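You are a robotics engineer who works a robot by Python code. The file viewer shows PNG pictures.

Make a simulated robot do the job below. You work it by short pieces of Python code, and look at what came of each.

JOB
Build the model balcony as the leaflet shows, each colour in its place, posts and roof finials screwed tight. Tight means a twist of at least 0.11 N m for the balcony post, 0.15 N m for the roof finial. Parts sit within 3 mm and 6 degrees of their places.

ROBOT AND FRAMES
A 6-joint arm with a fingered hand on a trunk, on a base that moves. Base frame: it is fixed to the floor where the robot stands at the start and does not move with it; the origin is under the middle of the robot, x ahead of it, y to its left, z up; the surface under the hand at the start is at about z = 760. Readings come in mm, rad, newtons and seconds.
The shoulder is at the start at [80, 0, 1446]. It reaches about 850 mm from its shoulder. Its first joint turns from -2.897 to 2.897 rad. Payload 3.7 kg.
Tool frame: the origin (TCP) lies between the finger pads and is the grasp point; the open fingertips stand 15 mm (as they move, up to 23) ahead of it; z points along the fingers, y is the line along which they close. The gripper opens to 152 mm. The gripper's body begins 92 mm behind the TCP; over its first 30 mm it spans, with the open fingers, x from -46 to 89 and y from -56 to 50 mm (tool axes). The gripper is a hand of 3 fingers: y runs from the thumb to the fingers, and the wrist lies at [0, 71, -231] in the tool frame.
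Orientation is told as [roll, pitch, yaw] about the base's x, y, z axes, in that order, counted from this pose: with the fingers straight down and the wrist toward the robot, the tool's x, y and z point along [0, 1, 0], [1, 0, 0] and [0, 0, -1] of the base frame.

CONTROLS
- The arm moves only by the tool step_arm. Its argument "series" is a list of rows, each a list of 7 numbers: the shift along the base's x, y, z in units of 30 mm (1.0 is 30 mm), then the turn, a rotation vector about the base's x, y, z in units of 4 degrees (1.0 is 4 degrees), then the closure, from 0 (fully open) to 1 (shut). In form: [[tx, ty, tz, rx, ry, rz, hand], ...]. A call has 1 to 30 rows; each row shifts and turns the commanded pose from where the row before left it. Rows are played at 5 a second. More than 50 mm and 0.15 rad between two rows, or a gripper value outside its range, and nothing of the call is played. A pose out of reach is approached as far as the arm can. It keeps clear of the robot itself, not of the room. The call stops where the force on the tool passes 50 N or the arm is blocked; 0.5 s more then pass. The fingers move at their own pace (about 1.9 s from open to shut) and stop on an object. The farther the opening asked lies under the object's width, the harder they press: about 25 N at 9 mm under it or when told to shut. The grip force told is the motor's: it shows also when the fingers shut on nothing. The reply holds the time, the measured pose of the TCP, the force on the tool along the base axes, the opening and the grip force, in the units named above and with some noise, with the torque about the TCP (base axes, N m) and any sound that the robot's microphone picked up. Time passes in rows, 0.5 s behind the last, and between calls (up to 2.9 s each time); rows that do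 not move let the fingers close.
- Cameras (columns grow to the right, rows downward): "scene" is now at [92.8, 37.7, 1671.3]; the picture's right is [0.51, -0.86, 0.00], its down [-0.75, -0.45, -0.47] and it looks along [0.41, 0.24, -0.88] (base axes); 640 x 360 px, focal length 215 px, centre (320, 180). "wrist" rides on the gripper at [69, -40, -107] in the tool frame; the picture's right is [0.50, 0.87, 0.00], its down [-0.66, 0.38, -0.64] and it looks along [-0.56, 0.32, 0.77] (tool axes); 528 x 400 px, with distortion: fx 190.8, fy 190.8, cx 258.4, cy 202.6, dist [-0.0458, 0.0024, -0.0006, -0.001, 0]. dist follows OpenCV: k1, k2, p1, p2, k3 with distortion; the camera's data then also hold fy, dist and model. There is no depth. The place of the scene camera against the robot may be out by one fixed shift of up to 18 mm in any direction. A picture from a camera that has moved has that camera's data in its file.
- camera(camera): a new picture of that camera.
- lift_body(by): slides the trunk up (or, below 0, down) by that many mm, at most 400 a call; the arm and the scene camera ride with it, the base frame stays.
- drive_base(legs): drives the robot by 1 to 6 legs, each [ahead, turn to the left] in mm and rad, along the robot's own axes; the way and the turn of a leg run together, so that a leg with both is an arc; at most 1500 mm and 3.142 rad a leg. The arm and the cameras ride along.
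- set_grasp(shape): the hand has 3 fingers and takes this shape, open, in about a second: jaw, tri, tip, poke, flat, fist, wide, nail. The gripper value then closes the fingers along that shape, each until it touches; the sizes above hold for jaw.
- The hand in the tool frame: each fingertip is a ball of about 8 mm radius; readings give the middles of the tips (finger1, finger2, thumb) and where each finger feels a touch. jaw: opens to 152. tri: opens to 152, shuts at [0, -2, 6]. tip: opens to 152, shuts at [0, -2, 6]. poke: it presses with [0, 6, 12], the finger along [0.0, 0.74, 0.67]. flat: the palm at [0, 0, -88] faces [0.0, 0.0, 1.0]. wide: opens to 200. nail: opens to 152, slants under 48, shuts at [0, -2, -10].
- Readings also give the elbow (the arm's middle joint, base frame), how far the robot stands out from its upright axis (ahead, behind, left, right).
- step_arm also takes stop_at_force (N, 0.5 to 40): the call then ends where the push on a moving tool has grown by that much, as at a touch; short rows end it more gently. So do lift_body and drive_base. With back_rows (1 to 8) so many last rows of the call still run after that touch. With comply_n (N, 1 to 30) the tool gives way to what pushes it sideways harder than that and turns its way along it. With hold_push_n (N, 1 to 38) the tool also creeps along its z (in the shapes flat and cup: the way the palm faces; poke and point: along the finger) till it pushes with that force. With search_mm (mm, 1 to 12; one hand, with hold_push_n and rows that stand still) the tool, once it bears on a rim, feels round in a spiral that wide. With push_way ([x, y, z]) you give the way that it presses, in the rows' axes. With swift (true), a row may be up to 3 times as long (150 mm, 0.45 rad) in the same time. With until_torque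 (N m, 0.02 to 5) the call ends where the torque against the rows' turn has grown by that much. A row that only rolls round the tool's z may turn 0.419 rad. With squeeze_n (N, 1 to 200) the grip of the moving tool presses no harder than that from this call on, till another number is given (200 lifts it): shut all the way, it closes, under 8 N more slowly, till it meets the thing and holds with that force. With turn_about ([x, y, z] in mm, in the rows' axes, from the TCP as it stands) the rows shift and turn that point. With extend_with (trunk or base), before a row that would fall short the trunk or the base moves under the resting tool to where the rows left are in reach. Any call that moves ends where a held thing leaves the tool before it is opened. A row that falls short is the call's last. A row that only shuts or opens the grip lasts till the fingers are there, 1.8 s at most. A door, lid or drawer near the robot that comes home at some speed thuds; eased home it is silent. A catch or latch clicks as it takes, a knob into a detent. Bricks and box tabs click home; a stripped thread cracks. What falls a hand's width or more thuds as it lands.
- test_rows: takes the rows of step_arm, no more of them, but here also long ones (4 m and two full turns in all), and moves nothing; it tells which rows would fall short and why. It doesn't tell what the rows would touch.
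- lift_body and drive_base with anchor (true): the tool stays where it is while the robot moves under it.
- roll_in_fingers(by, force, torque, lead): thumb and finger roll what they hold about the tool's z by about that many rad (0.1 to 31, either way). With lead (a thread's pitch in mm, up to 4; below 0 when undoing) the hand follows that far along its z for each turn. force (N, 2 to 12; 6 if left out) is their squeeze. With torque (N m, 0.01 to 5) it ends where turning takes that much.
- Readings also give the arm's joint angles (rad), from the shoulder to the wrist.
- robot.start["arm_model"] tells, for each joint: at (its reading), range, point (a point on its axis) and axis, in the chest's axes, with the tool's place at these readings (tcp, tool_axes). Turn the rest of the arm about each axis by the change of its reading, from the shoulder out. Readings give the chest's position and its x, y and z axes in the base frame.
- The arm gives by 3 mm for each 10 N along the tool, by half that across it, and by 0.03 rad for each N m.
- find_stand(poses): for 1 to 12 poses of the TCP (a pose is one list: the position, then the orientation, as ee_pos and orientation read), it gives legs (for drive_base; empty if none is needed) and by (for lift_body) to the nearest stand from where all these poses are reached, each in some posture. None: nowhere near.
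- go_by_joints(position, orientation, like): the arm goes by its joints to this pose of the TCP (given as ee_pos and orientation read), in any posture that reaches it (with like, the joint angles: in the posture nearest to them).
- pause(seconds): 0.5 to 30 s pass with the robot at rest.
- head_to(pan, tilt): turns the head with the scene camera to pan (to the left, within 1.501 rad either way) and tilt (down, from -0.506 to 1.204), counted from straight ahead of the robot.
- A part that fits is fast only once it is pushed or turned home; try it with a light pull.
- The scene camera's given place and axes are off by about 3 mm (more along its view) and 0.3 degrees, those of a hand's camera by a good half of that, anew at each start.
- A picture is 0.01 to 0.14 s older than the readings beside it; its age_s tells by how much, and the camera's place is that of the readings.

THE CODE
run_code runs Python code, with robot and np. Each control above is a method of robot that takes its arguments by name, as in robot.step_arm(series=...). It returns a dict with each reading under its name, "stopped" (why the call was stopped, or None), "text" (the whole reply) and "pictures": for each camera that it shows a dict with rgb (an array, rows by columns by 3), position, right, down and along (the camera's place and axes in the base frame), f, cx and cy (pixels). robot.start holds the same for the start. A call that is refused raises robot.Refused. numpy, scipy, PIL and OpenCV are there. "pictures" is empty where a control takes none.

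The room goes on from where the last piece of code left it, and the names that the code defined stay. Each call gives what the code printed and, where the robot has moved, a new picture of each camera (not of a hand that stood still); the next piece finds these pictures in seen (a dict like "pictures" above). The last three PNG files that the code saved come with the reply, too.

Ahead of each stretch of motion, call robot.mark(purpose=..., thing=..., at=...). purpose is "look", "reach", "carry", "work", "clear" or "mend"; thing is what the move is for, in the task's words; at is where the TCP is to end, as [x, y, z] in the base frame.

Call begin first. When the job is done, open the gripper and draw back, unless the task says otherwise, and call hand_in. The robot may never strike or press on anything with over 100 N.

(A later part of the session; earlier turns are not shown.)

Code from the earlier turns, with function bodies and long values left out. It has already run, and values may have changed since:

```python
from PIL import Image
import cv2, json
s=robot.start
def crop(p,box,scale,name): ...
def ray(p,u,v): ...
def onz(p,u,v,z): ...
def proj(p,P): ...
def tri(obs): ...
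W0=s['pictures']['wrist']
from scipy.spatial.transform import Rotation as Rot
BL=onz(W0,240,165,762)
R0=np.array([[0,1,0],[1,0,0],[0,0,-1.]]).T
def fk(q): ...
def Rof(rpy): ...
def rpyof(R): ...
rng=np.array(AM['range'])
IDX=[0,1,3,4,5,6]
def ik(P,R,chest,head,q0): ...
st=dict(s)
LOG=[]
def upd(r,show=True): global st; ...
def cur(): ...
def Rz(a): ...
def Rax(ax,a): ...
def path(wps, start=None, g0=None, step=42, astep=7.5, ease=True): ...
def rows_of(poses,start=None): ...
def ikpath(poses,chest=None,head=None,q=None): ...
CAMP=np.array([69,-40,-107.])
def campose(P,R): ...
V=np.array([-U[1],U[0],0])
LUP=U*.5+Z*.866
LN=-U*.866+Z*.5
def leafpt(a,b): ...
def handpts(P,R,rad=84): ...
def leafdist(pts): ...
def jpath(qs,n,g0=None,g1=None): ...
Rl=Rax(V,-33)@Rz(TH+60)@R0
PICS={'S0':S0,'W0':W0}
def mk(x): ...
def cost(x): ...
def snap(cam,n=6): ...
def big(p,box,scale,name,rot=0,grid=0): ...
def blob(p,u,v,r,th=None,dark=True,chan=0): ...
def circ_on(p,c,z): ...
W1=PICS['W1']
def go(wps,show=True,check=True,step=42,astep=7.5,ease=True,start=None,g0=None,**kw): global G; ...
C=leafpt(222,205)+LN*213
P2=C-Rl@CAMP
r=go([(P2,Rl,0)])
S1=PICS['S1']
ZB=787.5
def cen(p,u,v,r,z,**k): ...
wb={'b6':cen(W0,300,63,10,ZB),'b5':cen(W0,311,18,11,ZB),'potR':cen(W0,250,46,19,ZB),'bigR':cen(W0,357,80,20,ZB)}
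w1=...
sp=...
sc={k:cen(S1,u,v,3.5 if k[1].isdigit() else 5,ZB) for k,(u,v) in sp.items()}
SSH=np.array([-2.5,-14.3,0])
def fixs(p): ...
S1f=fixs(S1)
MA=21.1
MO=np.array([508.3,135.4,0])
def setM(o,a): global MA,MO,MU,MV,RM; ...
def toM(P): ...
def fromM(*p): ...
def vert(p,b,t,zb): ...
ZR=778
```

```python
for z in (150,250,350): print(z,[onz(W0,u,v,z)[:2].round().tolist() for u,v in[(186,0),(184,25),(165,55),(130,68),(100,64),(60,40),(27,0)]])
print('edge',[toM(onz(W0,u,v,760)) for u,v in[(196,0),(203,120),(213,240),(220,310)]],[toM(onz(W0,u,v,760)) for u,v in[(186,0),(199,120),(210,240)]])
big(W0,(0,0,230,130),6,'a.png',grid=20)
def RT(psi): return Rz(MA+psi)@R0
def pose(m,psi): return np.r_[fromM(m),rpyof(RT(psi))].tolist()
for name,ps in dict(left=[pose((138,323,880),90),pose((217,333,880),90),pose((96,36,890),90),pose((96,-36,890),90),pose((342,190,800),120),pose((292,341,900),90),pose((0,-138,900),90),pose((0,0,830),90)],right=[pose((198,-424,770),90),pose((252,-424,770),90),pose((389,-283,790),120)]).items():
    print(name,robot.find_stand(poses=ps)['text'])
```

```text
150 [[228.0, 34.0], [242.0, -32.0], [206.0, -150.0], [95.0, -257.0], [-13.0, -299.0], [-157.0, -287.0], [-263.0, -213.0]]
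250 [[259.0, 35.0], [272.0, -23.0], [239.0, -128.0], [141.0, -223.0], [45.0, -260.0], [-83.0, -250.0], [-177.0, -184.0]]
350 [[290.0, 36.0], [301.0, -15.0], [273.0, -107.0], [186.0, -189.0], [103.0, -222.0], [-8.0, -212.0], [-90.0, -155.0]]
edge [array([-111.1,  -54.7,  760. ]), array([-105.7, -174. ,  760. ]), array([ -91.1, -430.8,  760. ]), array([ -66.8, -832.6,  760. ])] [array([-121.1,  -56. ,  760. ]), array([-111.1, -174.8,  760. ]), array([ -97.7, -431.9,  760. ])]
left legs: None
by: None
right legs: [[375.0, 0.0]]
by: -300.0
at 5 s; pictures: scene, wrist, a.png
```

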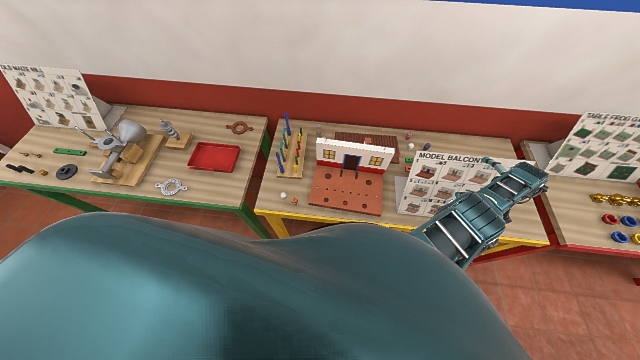

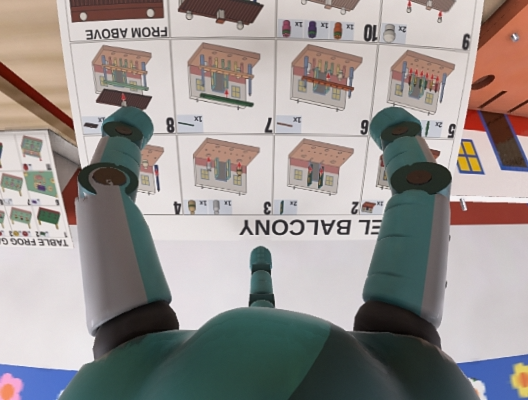

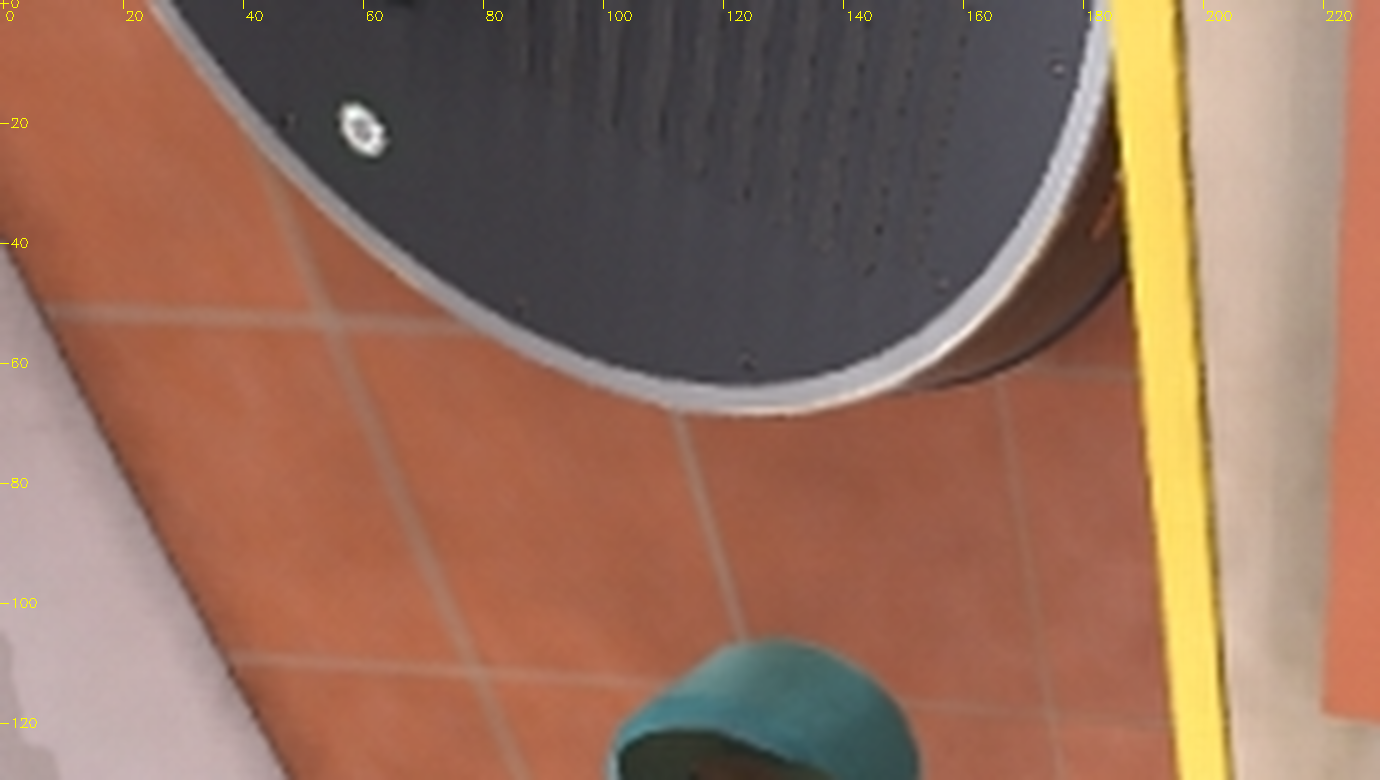

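```python
def testpose(P,R,g=1.0,via=[]):
    rows=rows_of([(np.array(p,float),r,g) for p,r in via+[(P,R)]]);return robot.test_rows(series=rows)['text'].split('\n')[0]
for z in (740,):
  for x in (330,280,240,200,160,120,80,40,0):
    R=Rax([0,1,0],15)@R0
    q,e_=ik([x,0,z],R,np.array(st['chest position']),0,[0,0.2,0,0.6,0,-1.7,0])
    print(x,z,np.round(q,2).tolist(),round(e_),testpose([x,0,z],R,via=[([480,0,800],R0)])[:260])
```

```text
330 740 [-0.0, 0.54, 0.0, 0.24, 0.0, -1.7, 0.0] 17 would fall short: row 1, 2 (row 1: the arm is stretched; short by 68.0 mm and 0.262 rad; no clear posture reaches the last pose from here; it does with the base 200.0 mm ahead and 0.0 to the left; it does with the tool turned by [0.0, -0.524, 0.0] rad about th
280 740 [-0.0, 0.34, 0.0, 0.56, 0.0, -1.86, 0.0] 0 would fall short: row 1, 2 (row 1: the arm is stretched; short by 68.0 mm and 0.262 rad; another posture of the arm reaches the last pose; with extend_with the robot looks for a place from which the rows are in reach)
240 740 [-0.0, 0.15, 0.0, 0.86, 0.0, -1.97, 0.0] 0 would fall short: row 1, 2 (row 1: the arm is stretched; short by 68.0 mm and 0.262 rad; another posture of the arm reaches the last pose; with extend_with the robot looks for a place from which the rows are in reach)
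200 740 [-0.0, 0.01, 0.0, 1.03, 0.0, -2.01, 0.0] 1 would fall short: row 1, 2 (row 1: the arm is stretched; short by 68.0 mm and 0.262 rad; another posture of the arm reaches the last pose; with extend_with the robot looks for a place from which the rows are in reach)
160 740 [-0.0, -0.11, 0.0, 1.16, 0.0, -2.01, 0.0] 3 would fall short: row 1, 2 (row 1: the arm is stretched; short by 68.0 mm and 0.262 rad; no clear posture reaches the last pose from here; it does with the base 100.0 mm ahead and 0.0 to the left; it does with the tool turned by [0.244, 0.0, -0.07] rad about t
120 740 [-0.0, -0.22, 0.0, 1.27, 0.0, -2.01, 0.0] 1 would fall short: row 1, 2 (row 1: the arm is stretched; short by 68.0 mm and 0.262 rad; another posture of the arm reaches the last pose; with extend_with the robot looks for a place from which the rows are in reach)
80 740 [-0.0, -0.33, 0.0, 1.35, 0.0, -1.98, 0.0] 0 would fall short: row 1, 2 (row 1: the arm is stretched; short by 68.0 mm and 0.262 rad; another posture of the arm reaches the last pose; with extend_with the robot looks for a place from which the rows are in reach)
40 740 [-0.01, -0.42, 0.0, 1.4, 0.01, -1.94, 0.01] 0 would fall short: row 1, 2 (row 1: the arm is stretched; short by 68.0 mm and 0.262 rad; no clear posture reaches the last pose from here; it does with the tool turned by [0.244, 0.0, -0.07] rad about the base axes; with extend_with the robot looks for a place
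0 740 [-0.01, -0.52, 0.0, 1.43, 0.01, -1.88, 0.01] 0 would fall short: row 1, 2 (row 1: the arm is stretched; short by 68.0 mm and 0.262 rad; no clear posture reaches the last pose from here; it does with the base -100.0 mm ahead and 0.0 to the left; with extend_with the robot looks for a place from which the ro
at 5 s; pictures: scene, wrist
```

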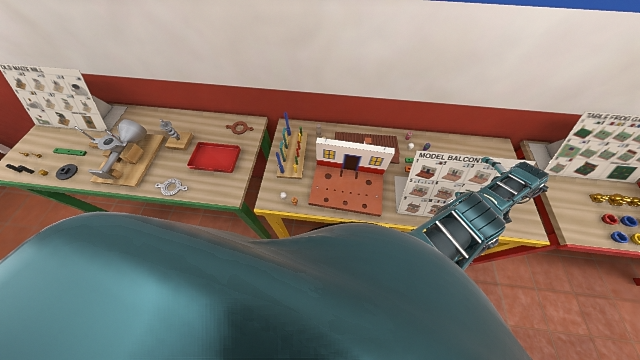

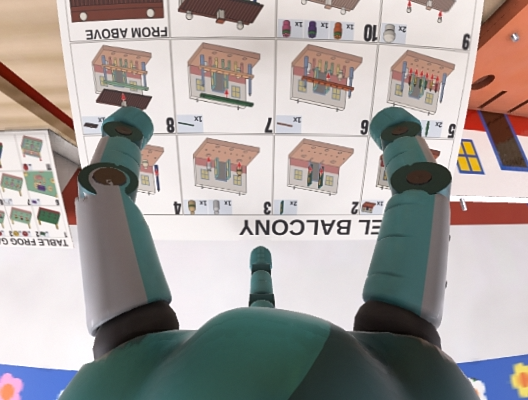

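```python
R9=Rz(100)@R0
for z in (720,900):
  for x in (240,160,120,80,40,0,-40,-80):
    q,e_=ik([x,0,z],R9,np.array(st['chest position']),0,[0,0.0,0,1.2,0,-1,-1.7])
    print(x,z,np.round(q,2).tolist(),round(e_),testpose([x,0,z],R9,via=[([450,-50,900],R9),([300,0,800],R9)])[:200])
```

```text
240 720 [-0.44, -0.25, 0.0, 1.32, -0.69, -1.35, -1.05] 0 every row is in reach
160 720 [-0.79, -0.41, 0.0, 1.43, -0.55, -1.48, -0.77] 0 every row is in reach
120 720 [-1.18, -0.47, 0.0, 1.45, -0.35, -1.6, -0.46] 0 would fall short: row 3 (row 3: the arm would meet the robot's body; short by 88.0 mm and 0.0 rad; another posture of the arm reaches the last pose; with extend_with the robot looks for a place from w
80 720 [-1.73, -0.48, 0.0, 1.46, -0.01, -1.67, -0.01] 0 would fall short: row 3 (row 3: the arm would meet the robot's body; short by 140.0 mm and 0.0 rad; another posture of the arm reaches the last pose; with extend_with the robot looks for a place from 
40 720 [0.94, -0.79, 0.0, 1.44, -1.55, -0.29, -1.23] 0 would fall short: row 3 (row 3: the arm would meet the robot's body; short by 184.0 mm and 0.0 rad; another posture of the arm reaches the last pose; with extend_with the robot looks for a place from 
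0 720 [0.66, -0.83, 0.0, 1.41, -1.52, -0.45, -1.01] 0 would fall short: row 3 (row 3: the arm would meet the robot's body; short by 226.0 mm and 0.0 rad; no clear posture reaches the last pose from here; it does with the base -100.0 mm ahead and 0.0 to t
-40 720 [0.49, -0.87, 0.0, 1.35, -1.57, -0.53, -0.8] 0 would fall short: row 3 (row 3: the arm would meet the robot's body; short by 267.0 mm and 0.0 rad; no clear posture reaches the last pose from here; it does with the base -100.0 mm ahead and 0.0 to t
-80 720 [0.39, -0.91, 0.0, 1.28, -1.65, -0.58, -0.6] 0 would fall short: row 3 (row 3: the arm would meet the robot's body; short by 308.0 mm and 0.0 rad; no clear posture reaches the last pose from here; it does with the base -200.0 mm ahead and 0.0 to t
240 900 [-0.44, -0.4, 0.0, 2.15, -0.71, -1.88, -1.49] 0 would fall short: row 3 (row 3: the arm would meet the robot's body; short by 12.0 mm and 0.0 rad; no clear posture reaches the last pose from here; it does with the base -100.0 mm ahead and 0.0 to th
160 900 [-0.78, -0.61, 0.0, 2.26, -0.62, -2.01, -1.13] 1 would fall short: row 3 (row 3: the arm would meet the robot's body; short by 101.0 mm and 0.0 rad; no clear posture reaches the last pose from here; it does with the base 100.0 mm ahead and 0.0 to th
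120 900 [-0.94, -0.71, 0.0, 2.28, -0.51, -2.01, -0.93] 17 would fall short: row 3 (row 3: the arm would meet the robot's body; short by 138.0 mm and 0.0 rad; another posture of the arm reaches the last pose; with extend_with the robot looks for a place from 
80 900 [-1.11, -0.79, 0.0, 2.29, -0.37, -2.01, -0.71] 37 would fall short: row 3 (row 3: the arm would meet the robot's body; short by 175.0 mm and 0.0 rad; no clear posture reaches the last pose from here; it does with the base -200.0 mm ahead and 0.0 to t
40 900 [0.95, -1.15, 0.0, 2.27, -0.57, -0.55, -2.29] 8 would fall short: row 3 (row 3: the arm would meet the robot's body; short by 212.0 mm and 0.0 rad; no clear posture reaches the last pose from here; it does with the base -300.0 mm ahead and 0.0 to t
0 900 [0.68, -1.15, 0.0, 2.22, -0.74, -0.7, -1.93] 28 would fall short: row 3 (row 3: the arm would meet the robot's body; short by 250.0 mm and 0.0 rad; no clear posture reaches the last pose from here; it does with the base -100.0 mm ahead and 0.0 to t
-40 900 [0.53, -1.15, 0.0, 2.15, -0.82, -0.78, -1.74] 50 would fall short: row 3 (row 3: the arm would meet the robot's body; short by 288.0 mm and 0.0 rad; no clear posture reaches the last pose from here; it does with the base -100.0 mm ahead and 0.0 to t
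-80 900 [0.44, -1.15, 0.0, 2.06, -0.89, -0.81, -1.58] 73 would fall short: row 3 (row 3: the arm would meet the robot's body; short by 327.0 mm and 0.0 rad; no clear posture reaches the last pose from here; it does with the base -200.0 mm ahead and 0.0 to t
at 5 s; pictures: scene, wrist
```

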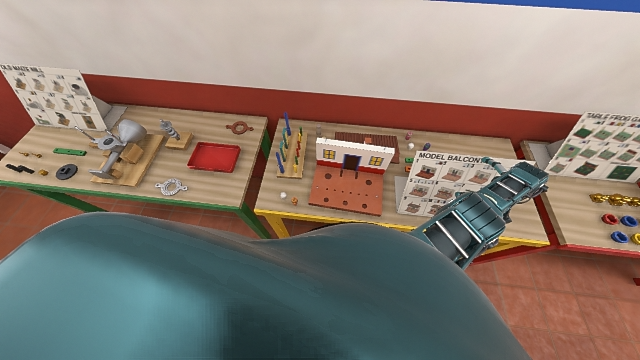

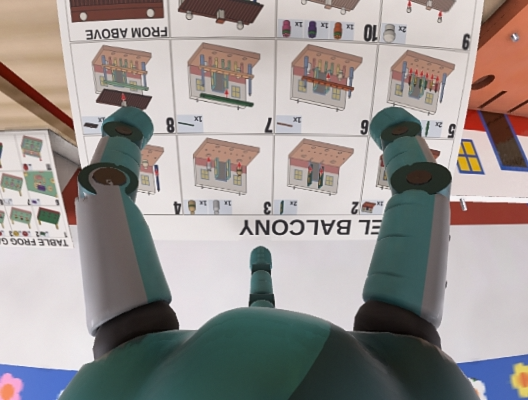

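```python
big(PICS['S1'],(400,200,640,330),6,'a.png',grid=20)
big(PICS['S1'],(0,160,340,260),4.4,'b.png',grid=20)
big(PICS['W2'],(0,0,130,260),4,'c.png',180)
```

```text
at 5 s; pictures: a.png, b.png, c.png
```

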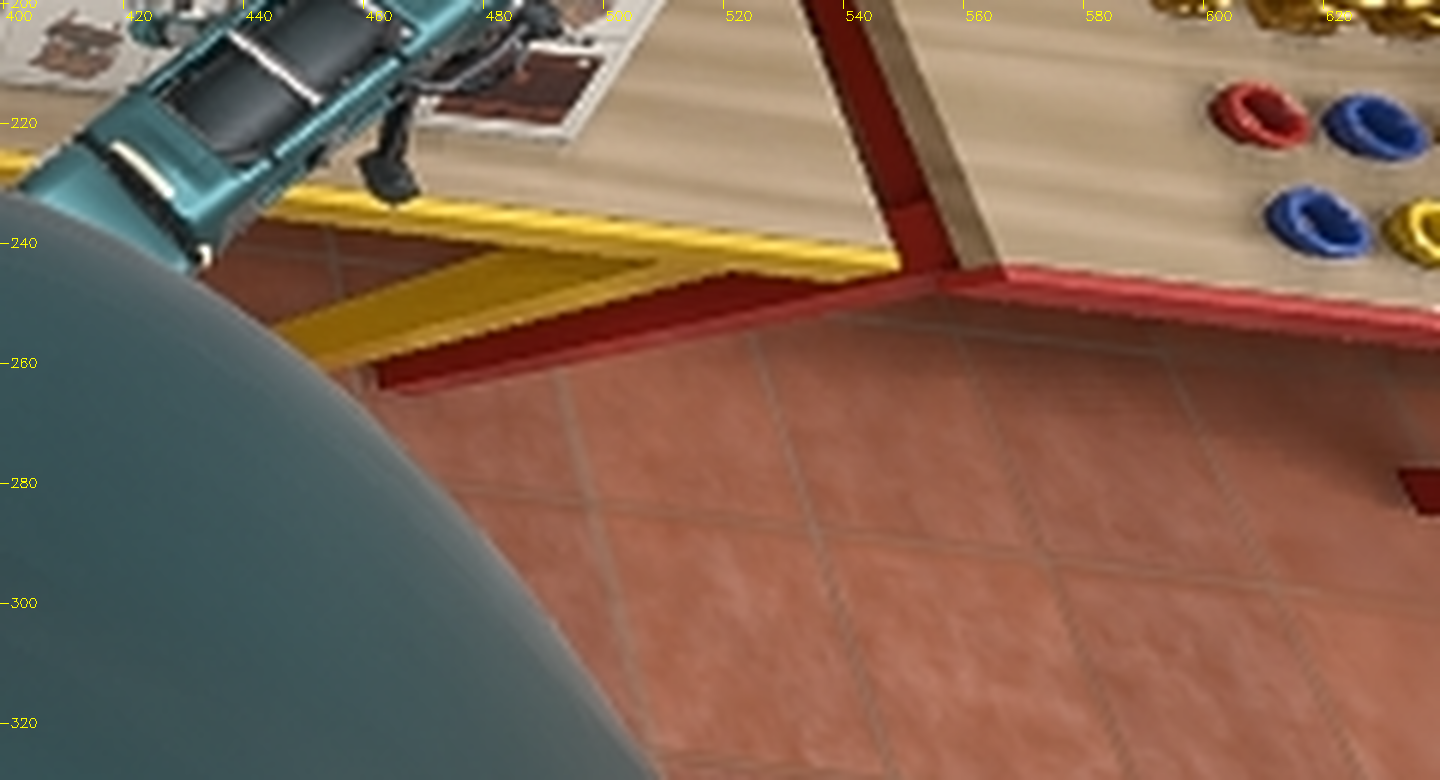

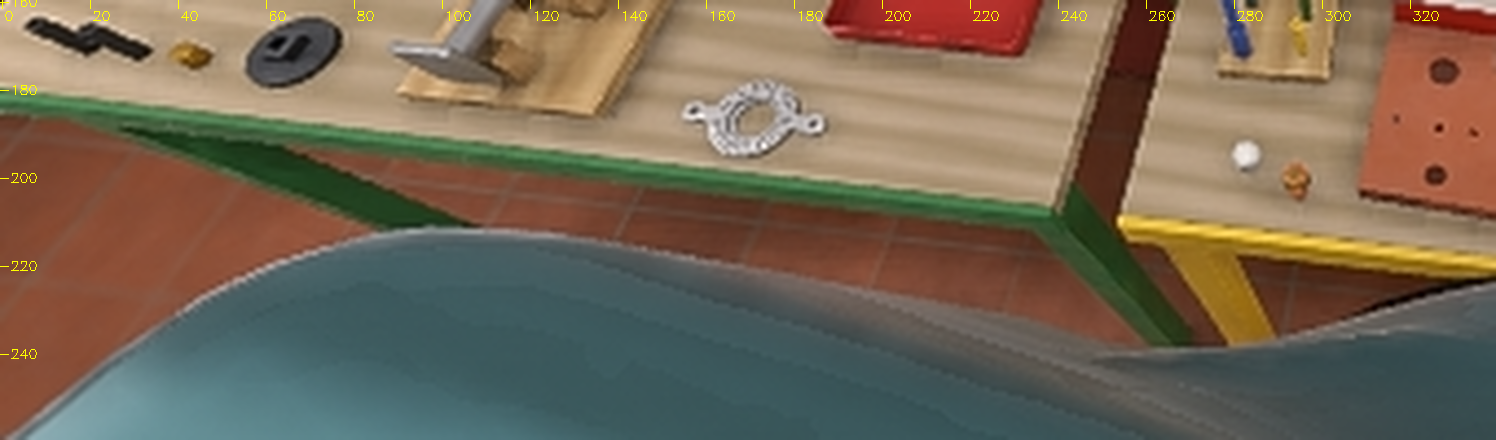

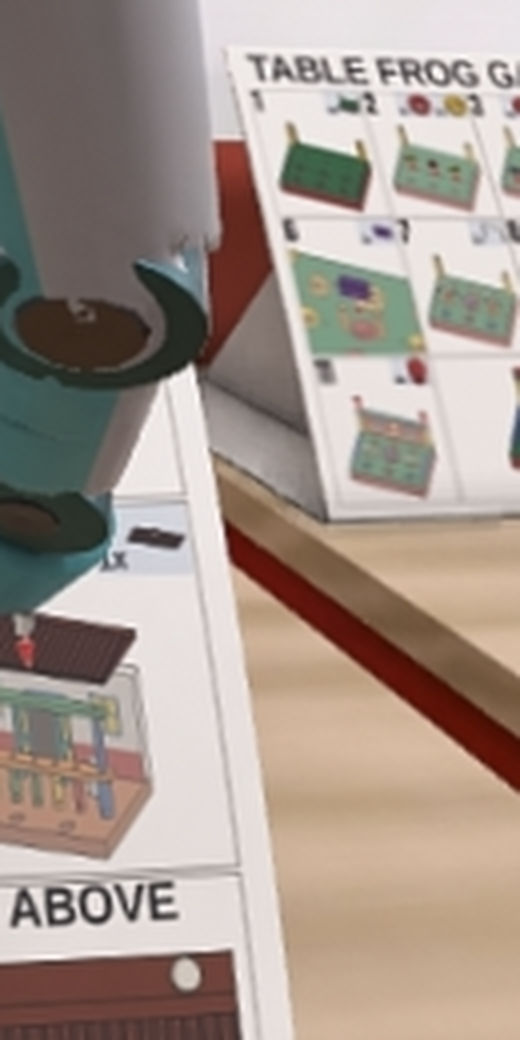

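```python
print([toM(onz(S1f,u,v,z)) for z in(730,680) for u,v in[(264,212),(278,214)]],[toM(onz(S1f,u,v,0)) for u,v in[(278,238),(288.5,237)]])
def RTt(psi,tilt=0,tdir=0):
    # tilt: fingers point down and toward model direction tdir
    return Rax(Rz(MA+tdir)[:,1],-tilt)@RT(psi)
def segpts(a,b,n=8): return a+np.linspace(0,1,n)[:,None]*(b-a)
def boxd(P,lo,hi): return np.linalg.norm(np.maximum(np.maximum(np.array(lo)-P,P-np.array(hi)),0),axis=1)
OBS={'wall':((119.5,-160,760),(141,160,975)),'table':((-125,-860,700),(440,410,760)),'rp1':((52,308,760),(70,326,935)),'rp2':((283,332,760),(301,350,935))}
def leafd(P):
    d=P-BL;a=-d@V;b=d@LUP;c=d@LN
    return np.sqrt((a-np.clip(a,0,409))**2+(b-np.clip(b,0,301))**2+c**2)
def armclear(q,chest,head,obs=None):
    H=Rot.from_euler('z',head).as_matrix();p,r,pts=fk(q);w=lambda x:chest+x@H.T
    caps=[(pts[1],pts[3],60),(pts[3],pts[5],55),(pts[5],pts[6],45),(pts[6],p+r@[0,0,-141],42)]
    best=(1e9,None)
    for i,(a,b,rad) in enumerate(caps):
        P=w(segpts(a,b,10));Pm=toM(P)
        ds={k:boxd(Pm,*v).min()-rad for k,v in (obs or OBS).items()};ds['leaf']=leafd(P).min()-rad
        k=min(ds,key=ds.get)
        if ds[k]<best[0]:best=(round(ds[k]),k,i)
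    return best
def solve(P,R,chest,head):
    d=Rot.from_euler('z',-head).as_matrix()@(P-chest)
    yaw=rpyof(R)[2]-head;a=np.arctan2(d[1],d[0]-80)
    return ik(P,R,chest,head,[-a,0.6,0,1.0,0,-1.3,np.clip(-((yaw-a+np.pi)%(2*np.pi)-np.pi),-2.9,2.9)])
def stand(cu,cv,hd,z,poses,obs=None,verb=True):
    chest=fromM(cu,cv,z);head=np.radians(MA+hd);ok=True
    for n,(m,R) in poses.items():
        q,e_=solve(fromM(m),R,chest,head);c=armclear(q,chest,head,obs)
        if verb:print('  ',n,np.round(q[IDX],2).tolist(),'err',round(e_),c)
PA={'sh1':((133,323,875),RTt(96,35,6)),'sh2':((212,333,875),RTt(96,35,6)),'sh2up':((212,333,960),RTt(96,35,6)),'shL':((92,36,880),RTt(90,35)),'shR':((92,-36,880),RTt(90,35)),
'churn':((342,190,795),RTt(120,0)),'churnup':((342,190,900),RTt(120,0)),'sack':((290,150,790),RTt(120,0)),'bigR':((68,-95,825),RTt(120,0)),'post1':((61,317,900),RTt(120)),'post2':((292,341,900),RTt(120)),'post2up':((292,341,990),RTt(120)),'pL':((0,138,915),RTt(120)),'pR':((0,-138,915),RTt(120)),'pLup':((0,138,1000),RTt(120)),'g2':((298,275,825),RTt(120)),'b3':((0,18,830),RTt(120)),'b1':((0,90,830),RTt(120)),'b1up':((0,90,930),RTt(120))}
for c in [(-300,90,10,1330),(-280,70,10,1360)]:
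    print(c);stand(*c,PA)
```

```text
[array([-139.2,  357.9,  730. ]), array([-137.5,  292. ,  730. ]), array([-123.7,  374.5,  680. ]), array([-121.9,  305.1,  680. ])] [array([-97.7, 432.1,   0. ]), array([-76.4, 354.3,   0. ])]
(-300, 90, 10, 1330)
   sh1 [-0.73, 0.17, 1.77, -0.97, -1.96, -0.93] err 0 (14, 'rp1', 3)
   sh2 [-0.6, 0.35, 1.52, -0.92, -1.8, -0.94] err 0 (41, 'rp1', 3)
   sh2up [-0.6, 0.42, 1.73, -1.0, -1.97, -1.19] err 0 (111, 'rp1', 3)
   shL [0.16, -0.31, 2.3, -0.72, -1.43, -1.44] err 0 (68, 'wall', 3)
   shR [0.54, -0.27, 2.27, -0.49, -1.24, -1.73] err 0 (68, 'wall', 3)
   churn [-0.1, 0.96, 0.24, -0.77, -1.09, -1.49] err 17 (75, 'rp2', 1)
   churnup [-0.1, 0.87, 0.8, -0.67, -1.49, -1.83] err 0 (111, 'wall', 1)
   sack [-0.05, 0.63, 0.87, -0.69, -1.32, -1.76] err 0 (20, 'wall', 1)
   bigR [0.67, -0.0, 1.97, -0.35, -1.35, -2.62] err 0 (10, 'wall', 3)
   post1 [-0.62, 0.23, 1.84, -0.79, -2.01, -1.72] err 51 (33, 'rp1', 3)
   post2 [-0.38, 0.97, 0.59, -0.7, -1.59, -1.54] err 0 (64, 'rp2', 3)
   post2up [-0.38, 0.99, 0.91, -0.73, -1.84, -1.76] err 0 (154, 'rp2', 3)
   pL [-0.25, -0.17, 2.45, -0.78, -2.01, -2.12] err 20 (97, 'wall', 3)
   pR [0.95, 0.03, 2.3, -0.18, -1.65, -2.94] err 0 (93, 'leaf', 3)
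   pLup [-0.2, -0.1, 2.57, -0.82, -2.01, -2.3] err 76 (116, 'wall', 3)
   g2 [-0.27, 0.89, 0.47, -0.71, -1.37, -1.49] err 0 (23, 'rp2', 3)
   b3 [0.31, -0.3, 2.26, -0.54, -1.5, -2.32] err 0 (77, 'wall', 3)
   b1 [-0.07, -0.29, 2.25, -0.67, -1.7, -2.03] err 0 (77, 'wall', 3)
   b1up [-0.06, -0.15, 2.54, -0.75, -2.01, -2.33] err 8 (109, 'wall', 3)
(-280, 70, 10, 1360)
   sh1 [-0.81, 0.17, 1.66, -0.94, -1.95, -0.78] err 0 (14, 'rp1', 3)
   sh2 [-0.66, 0.34, 1.42, -0.91, -1.79, -0.8] err 0 (41, 'rp1', 3)
   sh2up [-0.66, 0.39, 1.66, -0.99, -1.97, -1.06] err 0 (111, 'rp1', 3)
   shL [0.03, -0.39, 2.24, -0.79, -1.41, -1.25] err 0 (68, 'wall', 3)
   shR [0.47, -0.38, 2.23, -0.56, -1.15, -1.6] err 0 (68, 'wall', 3)
   churn [-0.14, 0.9, 0.24, -0.78, -1.08, -1.41] err 20 (79, 'rp2', 1)
   churnup [-0.14, 0.81, 0.82, -0.68, -1.48, -1.77] err 0 (118, 'wall', 1)
   sack [-0.1, 0.6, 0.81, -0.71, -1.29, -1.66] err 0 (28, 'wall', 1)
   bigR [0.64, -0.1, 1.95, -0.38, -1.26, -2.55] err 0 (9, 'wall', 3)
   post1 [-0.7, 0.22, 1.75, -0.75, -2.01, -1.59] err 43 (36, 'rp1', 3)
   post2 [-0.43, 0.98, 0.47, -0.7, -1.53, -1.43] err 0 (64, 'rp2', 3)
   post2up [-0.43, 0.94, 0.9, -0.72, -1.82, -1.68] err 0 (154, 'rp2', 3)
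   pL [-0.39, -0.23, 2.39, -0.78, -2.01, -1.95] err 16 (97, 'wall', 3)
   pR [0.94, -0.1, 2.31, -0.18, -1.53, -2.92] err 0 (93, 'leaf', 3)
   pLup [-0.29, -0.2, 2.57, -0.8, -2.01, -2.15] err 67 (125, 'wall', 3)
   g2 [-0.32, 0.94, 0.24, -0.74, -1.26, -1.33] err 2 (24, 'rp2', 3)
   b3 [0.2, -0.39, 2.2, -0.59, -1.43, -2.15] err 0 (78, 'wall', 3)
   b1 [-0.21, -0.35, 2.18, -0.7, -1.68, -1.84] err 0 (78, 'wall', 3)
   b1up [-0.21, -0.23, 2.5, -0.78, -2.01, -2.15] err 0 (111, 'wall', 3)
at 5 s; pictures: none, as the robot has not moved
```

```python
p0_,RZERO,pts0=fk(np.zeros(7));WOFF=RZERO.T@(pts0[5]-p0_)
L1=np.hypot(35.1,341.2);L2=np.hypot(35.,261.7);A1=np.arctan2(35.1,341.2);A2=np.arctan2(35,261.7)
def Ryr(a): c,s_=np.cos(a),np.sin(a);return np.array([[c,0,s_],[0,1,0],[-s_,0,c]])
def Rzr(a): c,s_=np.cos(a),np.sin(a);return np.array([[c,-s_,0],[s_,c,0],[0,0,1]])
def aik(P,R,chest,head):
    H=Rzr(head);W=H.T@(P+R@WOFF-chest)-[79.9,0,0.1]
    q1=-np.arctan2(W[1],W[0]);h=np.hypot(W[0],W[1]);d=np.hypot(h,W[2])
    c=(d*d-L1*L1-L2*L2)/(2*L1*L2)
    if c>1: return None,-(d-L1-L2)/200-.05,None
    if c<-1: return None,-1,None
    b=np.arccos(c);a1=np.arctan2(h,-W[2])-np.arctan2(L2*np.sin(b),L1+L2*c)
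    q2=a1-A1;q4=b+A1+A2
    Rw=Rzr(-q1)@Ryr(-(q2+q4));M=Rw.T@H.T@R@RZERO.T
    be=np.arccos(np.clip(M[2,2],-1,1));al=np.arctan2(M[1,2],M[0,2]);ga=np.arctan2(M[2,1],-M[2,0])
    q=np.array([q1,q2,0,q4,-al,-be,-ga])
    m=np.minimum(q-rng[:,0],rng[:,1]-q)[IDX].min();m=min(m,b-.2)
    sh=chest+H@[79.9,0,0.1];el=sh+H@Rzr(-q1)@np.array([L1*np.sin(a1),0,-L1*np.cos(a1)])
    return q,m,(sh,el,P+R@WOFF,P+R@[0,16,-165])
print(aik(*cur(),np.array(st['chest position']),0.0)[:2],st['joint angles'])
def clear2(pts,obs=None):
    sh,el,w,h=pts;best=(1e9,'')
    for a,b,rad in((sh,el,60),(el,w,55),(w,h,45)):
        P=segpts(a,b,10);Pm=toM(P)
        for k,v in (obs or OBS).items():
            d=boxd(Pm,*v).min()-rad
            if d<best[0]:best=(round(d),k)
        d=leafd(P).min()-rad
        if d<best[0]:best=(round(d),'leaf')
    return best
def okpose(m,R,chest,head,obs=None):
    q,mg,pts=aik(fromM(m),R,chest,head)
    if mg<.04: return False
    if np.hypot(*(pts[2]-pts[0])[:2])<130: return False
    el=Rzr(head).T@(pts[1]-chest)
    if el[0]<25: return False
    return clear2(pts,obs)[0]>=20
T1={'sh1':((133,323),875,970),'sh2':((212,333),875,970),'sh':((92,36),880,940),'churn':((342,190),795,900),'sack':((290,150),790,900),'bigL':((68,95),825,920),'bigR':((68,-95),825,920),'post1':((61,317),900,960),'post2':((292,341),900,960),'pL':((0,138),915,950),'pR':((0,-138),915,950),'g2':((298,275),825,900),'y1':((71,253),825,900),'b1':((0,90),830,900),'b3':((0,18),830,900),'b6':((0,-90),830,900)}
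def table(cu,cv,hd,zs,T,obs=None):
    print('stand',cu,cv,hd,'leg',round(np.hypot(cu+135,cv-290)))
    for n,(m,z0,z1) in T.items():
        out=[]
        for z in zs:
            chest=fromM(cu,cv,z);head=np.radians(MA+hd)
            ps=[psi for psi in range(0,241,15) if all(okpose((*m,zz),RTt(psi,35 if n[:2]=='sh' else 0),chest,head,obs) for zz in(z0,z1))]
            out.append('%d..%d'%(ps[0],ps[-1]) if ps else '-')
        print('  %-6s'%n,*['%-9s'%o for o in out])
for c in [(-280,20,20),(-330,50,15),(-380,110,10)]: table(*c,(1200,1250,1300,1350,1400,1450),T1)
```

```text
(array([ 0.5,  1. ,  0. ,  0.5, -0.3, -0.9, -1.7]), np.float64(0.027168312239456677)) [0.508, 0.951, 0.0, 0.51, -0.258, -0.89, -1.716]
stand -280 20 20 leg 306
  sh1    135..240  135..240  135..240  120..240  120..240  105..225 
  sh2    120..240  120..240  120..240  105..240  105..240  0..240   
  sh     -         -         -         -         -         30..45   
  churn  -         120..120  135..240  165..225  -         -        
  sack   -         -         -         120..120  150..240  -        
  bigL   -         -         150..225  135..225  135..225  135..225 
  bigR   -         -         135..195  135..210  135..225  135..225 
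  post1  -         -         195..210  165..240  150..240  135..240 
  post2  135..225  120..240  135..240  150..240  165..240  195..225 
  pL     -         -         -         -         -         135..135 
  pR     -         -         -         90..180   75..195   60..210  
  g2     120..150  105..165  120..240  150..240  180..225  -        
  y1     -         195..240  165..240  150..240  135..240  120..240 
  b1     -         -         -         -         -         105..105 
  b3     -         -         -         -         240..240  90..240  
  b6     -         -         105..105  90..210   75..225   60..240  
stand -330 50 15 leg 309
  sh1    135..240  120..240  120..240  120..240  105..240  90..240  
  sh2    120..240  120..240  105..240  105..240  90..240   0..240   
  sh     -         -         90..240   75..240   60..240   30..240  
  churn  -         150..150  -         -         -         -        
  sack   -         -         120..120  150..225  -         -        
  bigL   -         -         150..225  135..225  135..225  135..225 
  bigR   -         -         135..195  135..210  135..225  135..225 
  post1  -         -         180..240  165..240  150..240  135..240 
  post2  135..240  135..240  150..240  165..240  195..195  -        
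  pL     -         -         -         150..240  135..240  120..240 
  pR     -         -         120..165  90..195   75..210   60..225  
  g2     120..180  135..180  150..240  180..225  -         -        
  y1     -         180..240  150..240  135..240  120..240  105..240 
  b1     -         -         150..225  120..240  105..240  90..240  
  b3     -         -         120..210  105..225  90..240   75..240  
  b6     -         -         105..195  90..210   75..225   60..240  
stand -380 110 10 leg 304
  sh1    120..240  120..240  105..240  105..240  90..240   75..240  
  sh2    105..240  105..240  90..240   90..240   60..240   0..240   
  sh     210..240  90..240   75..240   60..240   45..240   15..240  
  churn  -         -         -         -         -         -        
  sack   -         -         150..150  -         -         -        
  bigL   -         195..195  135..225  135..225  135..225  135..225 
  bigR   -         165..195  135..210  135..225  135..225  135..225 
  post1  -         -         165..240  150..240  135..240  120..240 
  post2  150..240  150..240  165..225  -         -         -        
  pL     -         -         -         135..225  120..240  105..240 
  pR     -         -         90..180   75..195   60..210   45..225  
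  g2     135..240  150..225  180..210  -         -         -        
  y1     -         165..240  135..240  120..240  105..240  90..240  
  b1     -         -         120..225  105..240  90..240   75..240  
  b3     -         180..180  105..210  90..225   75..240   60..240  
  b6     -         105..180  90..195   75..210   60..225   45..240
at 5 s; pictures: none, as the robot has not moved
```

```python
def table(cu,cv,hd,zs,T,obs=None,psis=range(0,271,15)):
    print('stand',cu,cv,hd,'leg',round(np.hypot(cu+135,cv-290)),zs)
    for n,t in T.items():
        m,z0,z1=t[:3];tl=t[3] if len(t)>3 else (35 if n[:2]=='sh' else 0);out=[]
        for z in zs:
            chest=fromM(cu,cv,z);head=np.radians(MA+hd)
            ps=[psi for psi in psis if all(okpose((*m,zz),RTt(psi,tl),chest,head,obs) for zz in(z0,z1))]
            out.append('%d..%d'%(ps[0],ps[-1]) if ps else '-')
        print('  %-7s'%n,*['%-9s'%o for o in out])
T1.update({'churn12':((342,190),795,900,12),'sack12':((290,150),790,900,12),'bigR12':((68,-95),825,920,12),'bigL12':((68,95),825,920,12)})
table(-315,40,10,(1320,1340,1360,1380,1400),T1)
T2={'rail':((198,-424),768,850),'railL':((192,-370),768,850),'railup':((192,-370),1000,1060),'beam':((252,-424),770,850),'beamL':((246,-370),770,850),'railP':((0,0),845,970),'railP2':((0,-54),845,970),'roof':((279,-68),820,1050),'roofP':((75,0),1000,1060),'fin2':((324,-295),780,1050),'finR':((130,-125),985,1040),'finL':((130,125),985,1040),'fin1':((-60,281),780,900),'or':((-83,223),790,860),'pink':((389,-283),790,1060),'purple':((328,-374),790,1060),'potL':((-53,85),815,900,15),'potR':((-53,-85),815,900,15)}
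for c in [(-315,40,10),(-300,-120,-20),(-260,-200,-10)]: table(*c,(1250,1300,1350,1400,1440,1475),T2)
```

```text
stand -315 40 10 leg 308 (1320, 1340, 1360, 1380, 1400)
  sh1     120..270  120..270  120..270  120..270  105..270 
  sh2     105..270  105..270  105..270  90..270   90..270  
  sh      90..270   75..270   75..270   60..270   60..270  
  churn   180..180  -         -         -         -        
  sack    120..255  135..255  150..240  150..225  180..180 
  bigL    135..225  135..225  135..225  135..225  135..225 
  bigR    135..210  135..210  135..225  135..225  135..225 
  post1   180..270  165..270  165..270  150..270  150..270 
  post2   150..270  165..255  165..255  180..240  195..225 
  pL      -         -         150..240  150..255  135..255 
  pR      105..165  105..180  90..195   90..195   75..210  
  g2      150..255  165..240  180..225  -         -        
  y1      150..270  150..270  135..270  135..270  135..270 
  b1      135..240  135..240  120..255  120..255  120..255 
  b3      120..225  120..225  105..240  105..240  105..240 
  b6      90..195   90..210   90..210   75..225   75..225  
  churn12 135..255  150..240  225..225  -         -        
  sack12  90..90    90..90    105..105  270..270  -        
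  bigR12  90..225   90..225   75..225   75..240   60..240  
  bigL12  120..255  120..255  120..270  105..270  105..270 
stand -315 40 10 leg 308 (1250, 1300, 1350, 1400, 1440, 1475)
  rail    -         -         -         -         -         -        
  railL   -         -         -         -         -         -        
  railup  60..210   60..210   60..210   75..195   90..180   105..165 
  beam    -         -         -         -         -         -        
  beamL   -         -         -         -         -         -        
  railP   -         -         -         210..225  105..225  90..240  
  railP2  -         -         -         105..210  90..225   75..225  
  roof    -         105..105  105..240  120..210  -         -        
  roofP   -         -         -         -         135..210  120..225 
  fin2    -         -         -         -         -         -        
  finR    -         -         135..135  105..210  90..210   75..225  
  finL    -         -         -         150..225  135..255  120..255 
  fin1    -         180..270  165..270  150..270  150..270  135..270 
  or      -         180..195  165..180  150..180  135..180  120..195 
  pink    -         -         -         -         -         -        
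  purple  -         -         -         -         -         -        
  potL    -         -         -         -         -         -        
  potR    -         -         165..210  165..225  30..225   30..240  
stand -300 -120 -20 leg 442 (1250, 1300, 1350, 1400, 1440, 1475)
  rail    -         -         -         -         -         -        
  railL   -         -         -         -         -         -        
  railup  -         -         105..195  90..210   75..225   75..240  
  beam    -         -         -         -         -         -        
  beamL   -         -         -         -         -         -        
  railP   -         -         -         165..270  150..270  135..270 
  railP2  -         -         -         150..255  135..270  135..270 
  roof    -         -         135..255  120..255  150..225  -        
  roofP   -         -         -         -         165..255  150..255 
  fin2    -         -         -         -         -         -        
  finR    -         -         -         150..225  135..240  120..255 
  finL    -         -         180..255  165..270  150..270  135..270 
  fin1    195..270  180..270  165..270  165..270  195..270  -        
  or      195..270  180..270  165..270  150..270  0..270    165..270 
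  pink    -         -         -         -         -         -        
  purple  -         -         -         -         -         -        
  potL    180..195  180..270  165..270  150..270  150..270  135..270 
  potR    -         -         -         120..120  120..120  105..120 
stand -260 -200 -10 leg 506 (1250, 1300, 1350, 1400, 1440, 1475)
  rail    -         -         -         -         -         -        
  railL   -         -         -         -         -         -        
  railup  -         -         -         120..195  105..210  90..225  
  beam    -         -         -         -         -         -        
  beamL   -         -         -         -         -         -        
  railP   -         -         195..270  180..270  165..270  150..270 
  railP2  -         -         -         165..270  150..270  150..270 
  roof    -         -         150..150  135..270  135..255  165..225 
  roofP   -         -         -         -         180..255  165..270 
  fin2    -         -         -         135..210  -         -        
  finR    -         -         -         165..225  150..240  135..255 
  finL    -         -         180..270  165..270  150..270  150..270 
  fin1    180..270  165..270  180..270  225..270  -         -        
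  or      195..270  180..270  0..270    165..270  195..270  225..270 
  pink    -         225..225  -         -         -         -        
  purple  -         -         105..105  150..180  -         -        
  potL    195..270  180..270  180..270  165..270  150..270  0..270   
  potR    -         -         -         165..165  150..165  150..165
at 5 s; pictures: none, as the robot has not moved
```

```python
def bestpsi(m,zs,chest,head,psis,tl=0,obs=None,td=0):
    out=[]
    for psi in psis:
        cs=[]
        for zz in zs:
            q,mg,pts=aik(fromM(*m,zz),RTt(psi,tl,td),chest,head)
            if mg<.02 or (Rzr(head).T@(pts[1]-chest))[0]<25: cs=[-99];break
            cs.append(clear2(pts,obs)[0])
        out.append((min(cs),psi))
    return max(out)
res=[]
for cu in(-240,-210,-180,-150):
  for cv in(-150,-250,-350,-450):
    for z in(1420,1450,1478):
        hd=np.degrees(np.arctan2(-370-cv,230-cu));chest=fromM(cu,cv,z);head=np.radians(MA+hd)
        a=bestpsi((198,-424),(768,900),chest,head,(-60,0,60,120));a2=bestpsi((192,-370),(768,900),chest,head,(-60,0,60,120));b=bestpsi((252,-424),(770,900),chest,head,(-60,0,60,120));b2=bestpsi((246,-370),(770,900),chest,head,(-60,0,60,120))
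        c=bestpsi((0,0),(845,970),chest,head,(60,120,180,240))
        if max(a[0],a2[0])>0: print(cu,cv,z,round(hd),'rail',a,a2,'beam',b,b2,'place',c)
```

```text
-240 -350 1450 -2 rail (2, 60) (-51, 120) beam (-14, 120) (-17, 120) place (95, 180)
-210 -250 1478 -15 rail (-44, 120) (13, 60) beam (2, 120) (-7, 120) place (95, 180)
-210 -350 1478 -3 rail (14, 60) (-47, 120) beam (-6, 120) (-8, 120) place (95, 180)
-210 -450 1478 10 rail (-46, 120) (3, -60) beam (-3, 120) (2, 120) place (95, 180)
-180 -150 1450 -28 rail (5, 60) (-10, 60) beam (-10, 120) (-21, 120) place (95, 180)
-180 -150 1478 -28 rail (-38, 120) (13, 60) beam (-99, 120) (-4, 120) place (95, 180)
-180 -250 1478 -16 rail (8, 60) (-1, 60) beam (-6, 120) (-13, 120) place (95, 180)
-150 -150 1478 -30 rail (19, 60) (3, 60) beam (3, 120) (-8, 120) place (95, 180)
at 5 s; pictures: none, as the robot has not moved
```

```python
def overlay(p,box,scale,name,lines=[],pts=[],rot=0,grid=0):
    a=np.ascontiguousarray(cv2.resize(p['rgb'][box[1]:box[3],box[0]:box[2]],None,fx=scale,fy=scale,interpolation=cv2.INTER_LANCZOS4))
    def px(P): return (proj(p,P)-box[:2]+.5)*scale-.5
    for L in lines:
        cv2.polylines(a,[np.round(px(np.array(L))*16).astype(np.int32)],False,(0,255,0),1,cv2.LINE_AA,4)
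    for P in pts:
        x,y=px(P)[0];cv2.circle(a,(int(x*16),int(y*16)),40,(255,0,255),-1,cv2.LINE_AA,4)
    if grid:
        for x in range(-(-box[0]//grid)*grid,box[2],grid):
            X=int((x-box[0]+.5)*scale);cv2.line(a,(X,0),(X,8),(255,255,0),1);cv2.putText(a,str(x),(X+2,20),0,.45,(255,255,0),1)
        for y in range(-(-box[1]//grid)*grid,box[3],grid):
            Y=int((y-box[1]+.5)*scale);cv2.line(a,(0,Y),(8,Y),(255,255,0),1);cv2.putText(a,str(y),(10,Y+4),0,.45,(255,255,0),1)
    Image.fromarray(a).rotate(rot,expand=True).save(name)
def ring(c,ax,r,n=37):
    ax=np.array(ax,float)/np.linalg.norm(ax);a=np.cross(ax,[0.3,0.5,0.81]);a/=np.linalg.norm(a);b=np.cross(ax,a);t=np.linspace(0,2*np.pi,n)
    return np.array(c)+r*(np.outer(np.cos(t),a)+np.outer(np.sin(t),b))
for nm,key,rd,box in(('a.png','S0',s,(350,110,470,240)),('b.png','S1',LOG[0],(390,160,520,260)),('c.png','S2',LOG[1],(400,140,560,280))):
    p,r,pts=fk(rd['joint angles']);c=np.array(rd['chest position']);pts=pts+c;p=p+c
    ax=pts[5]-pts[4]
    overlay(fixs(PICS[key]),box,8,nm,lines=[[pts[1],pts[3],pts[4],pts[5],pts[6],p+r@[0,0,-141],p],ring(pts[5],ax,40),ring(pts[4],ax,40),ring((pts[4]+pts[5])/2,ax,40)],pts=[pts[3],pts[5],p,p+r@CAMP])
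```

```text
at 5 s; pictures: a.png, b.png, c.png
```

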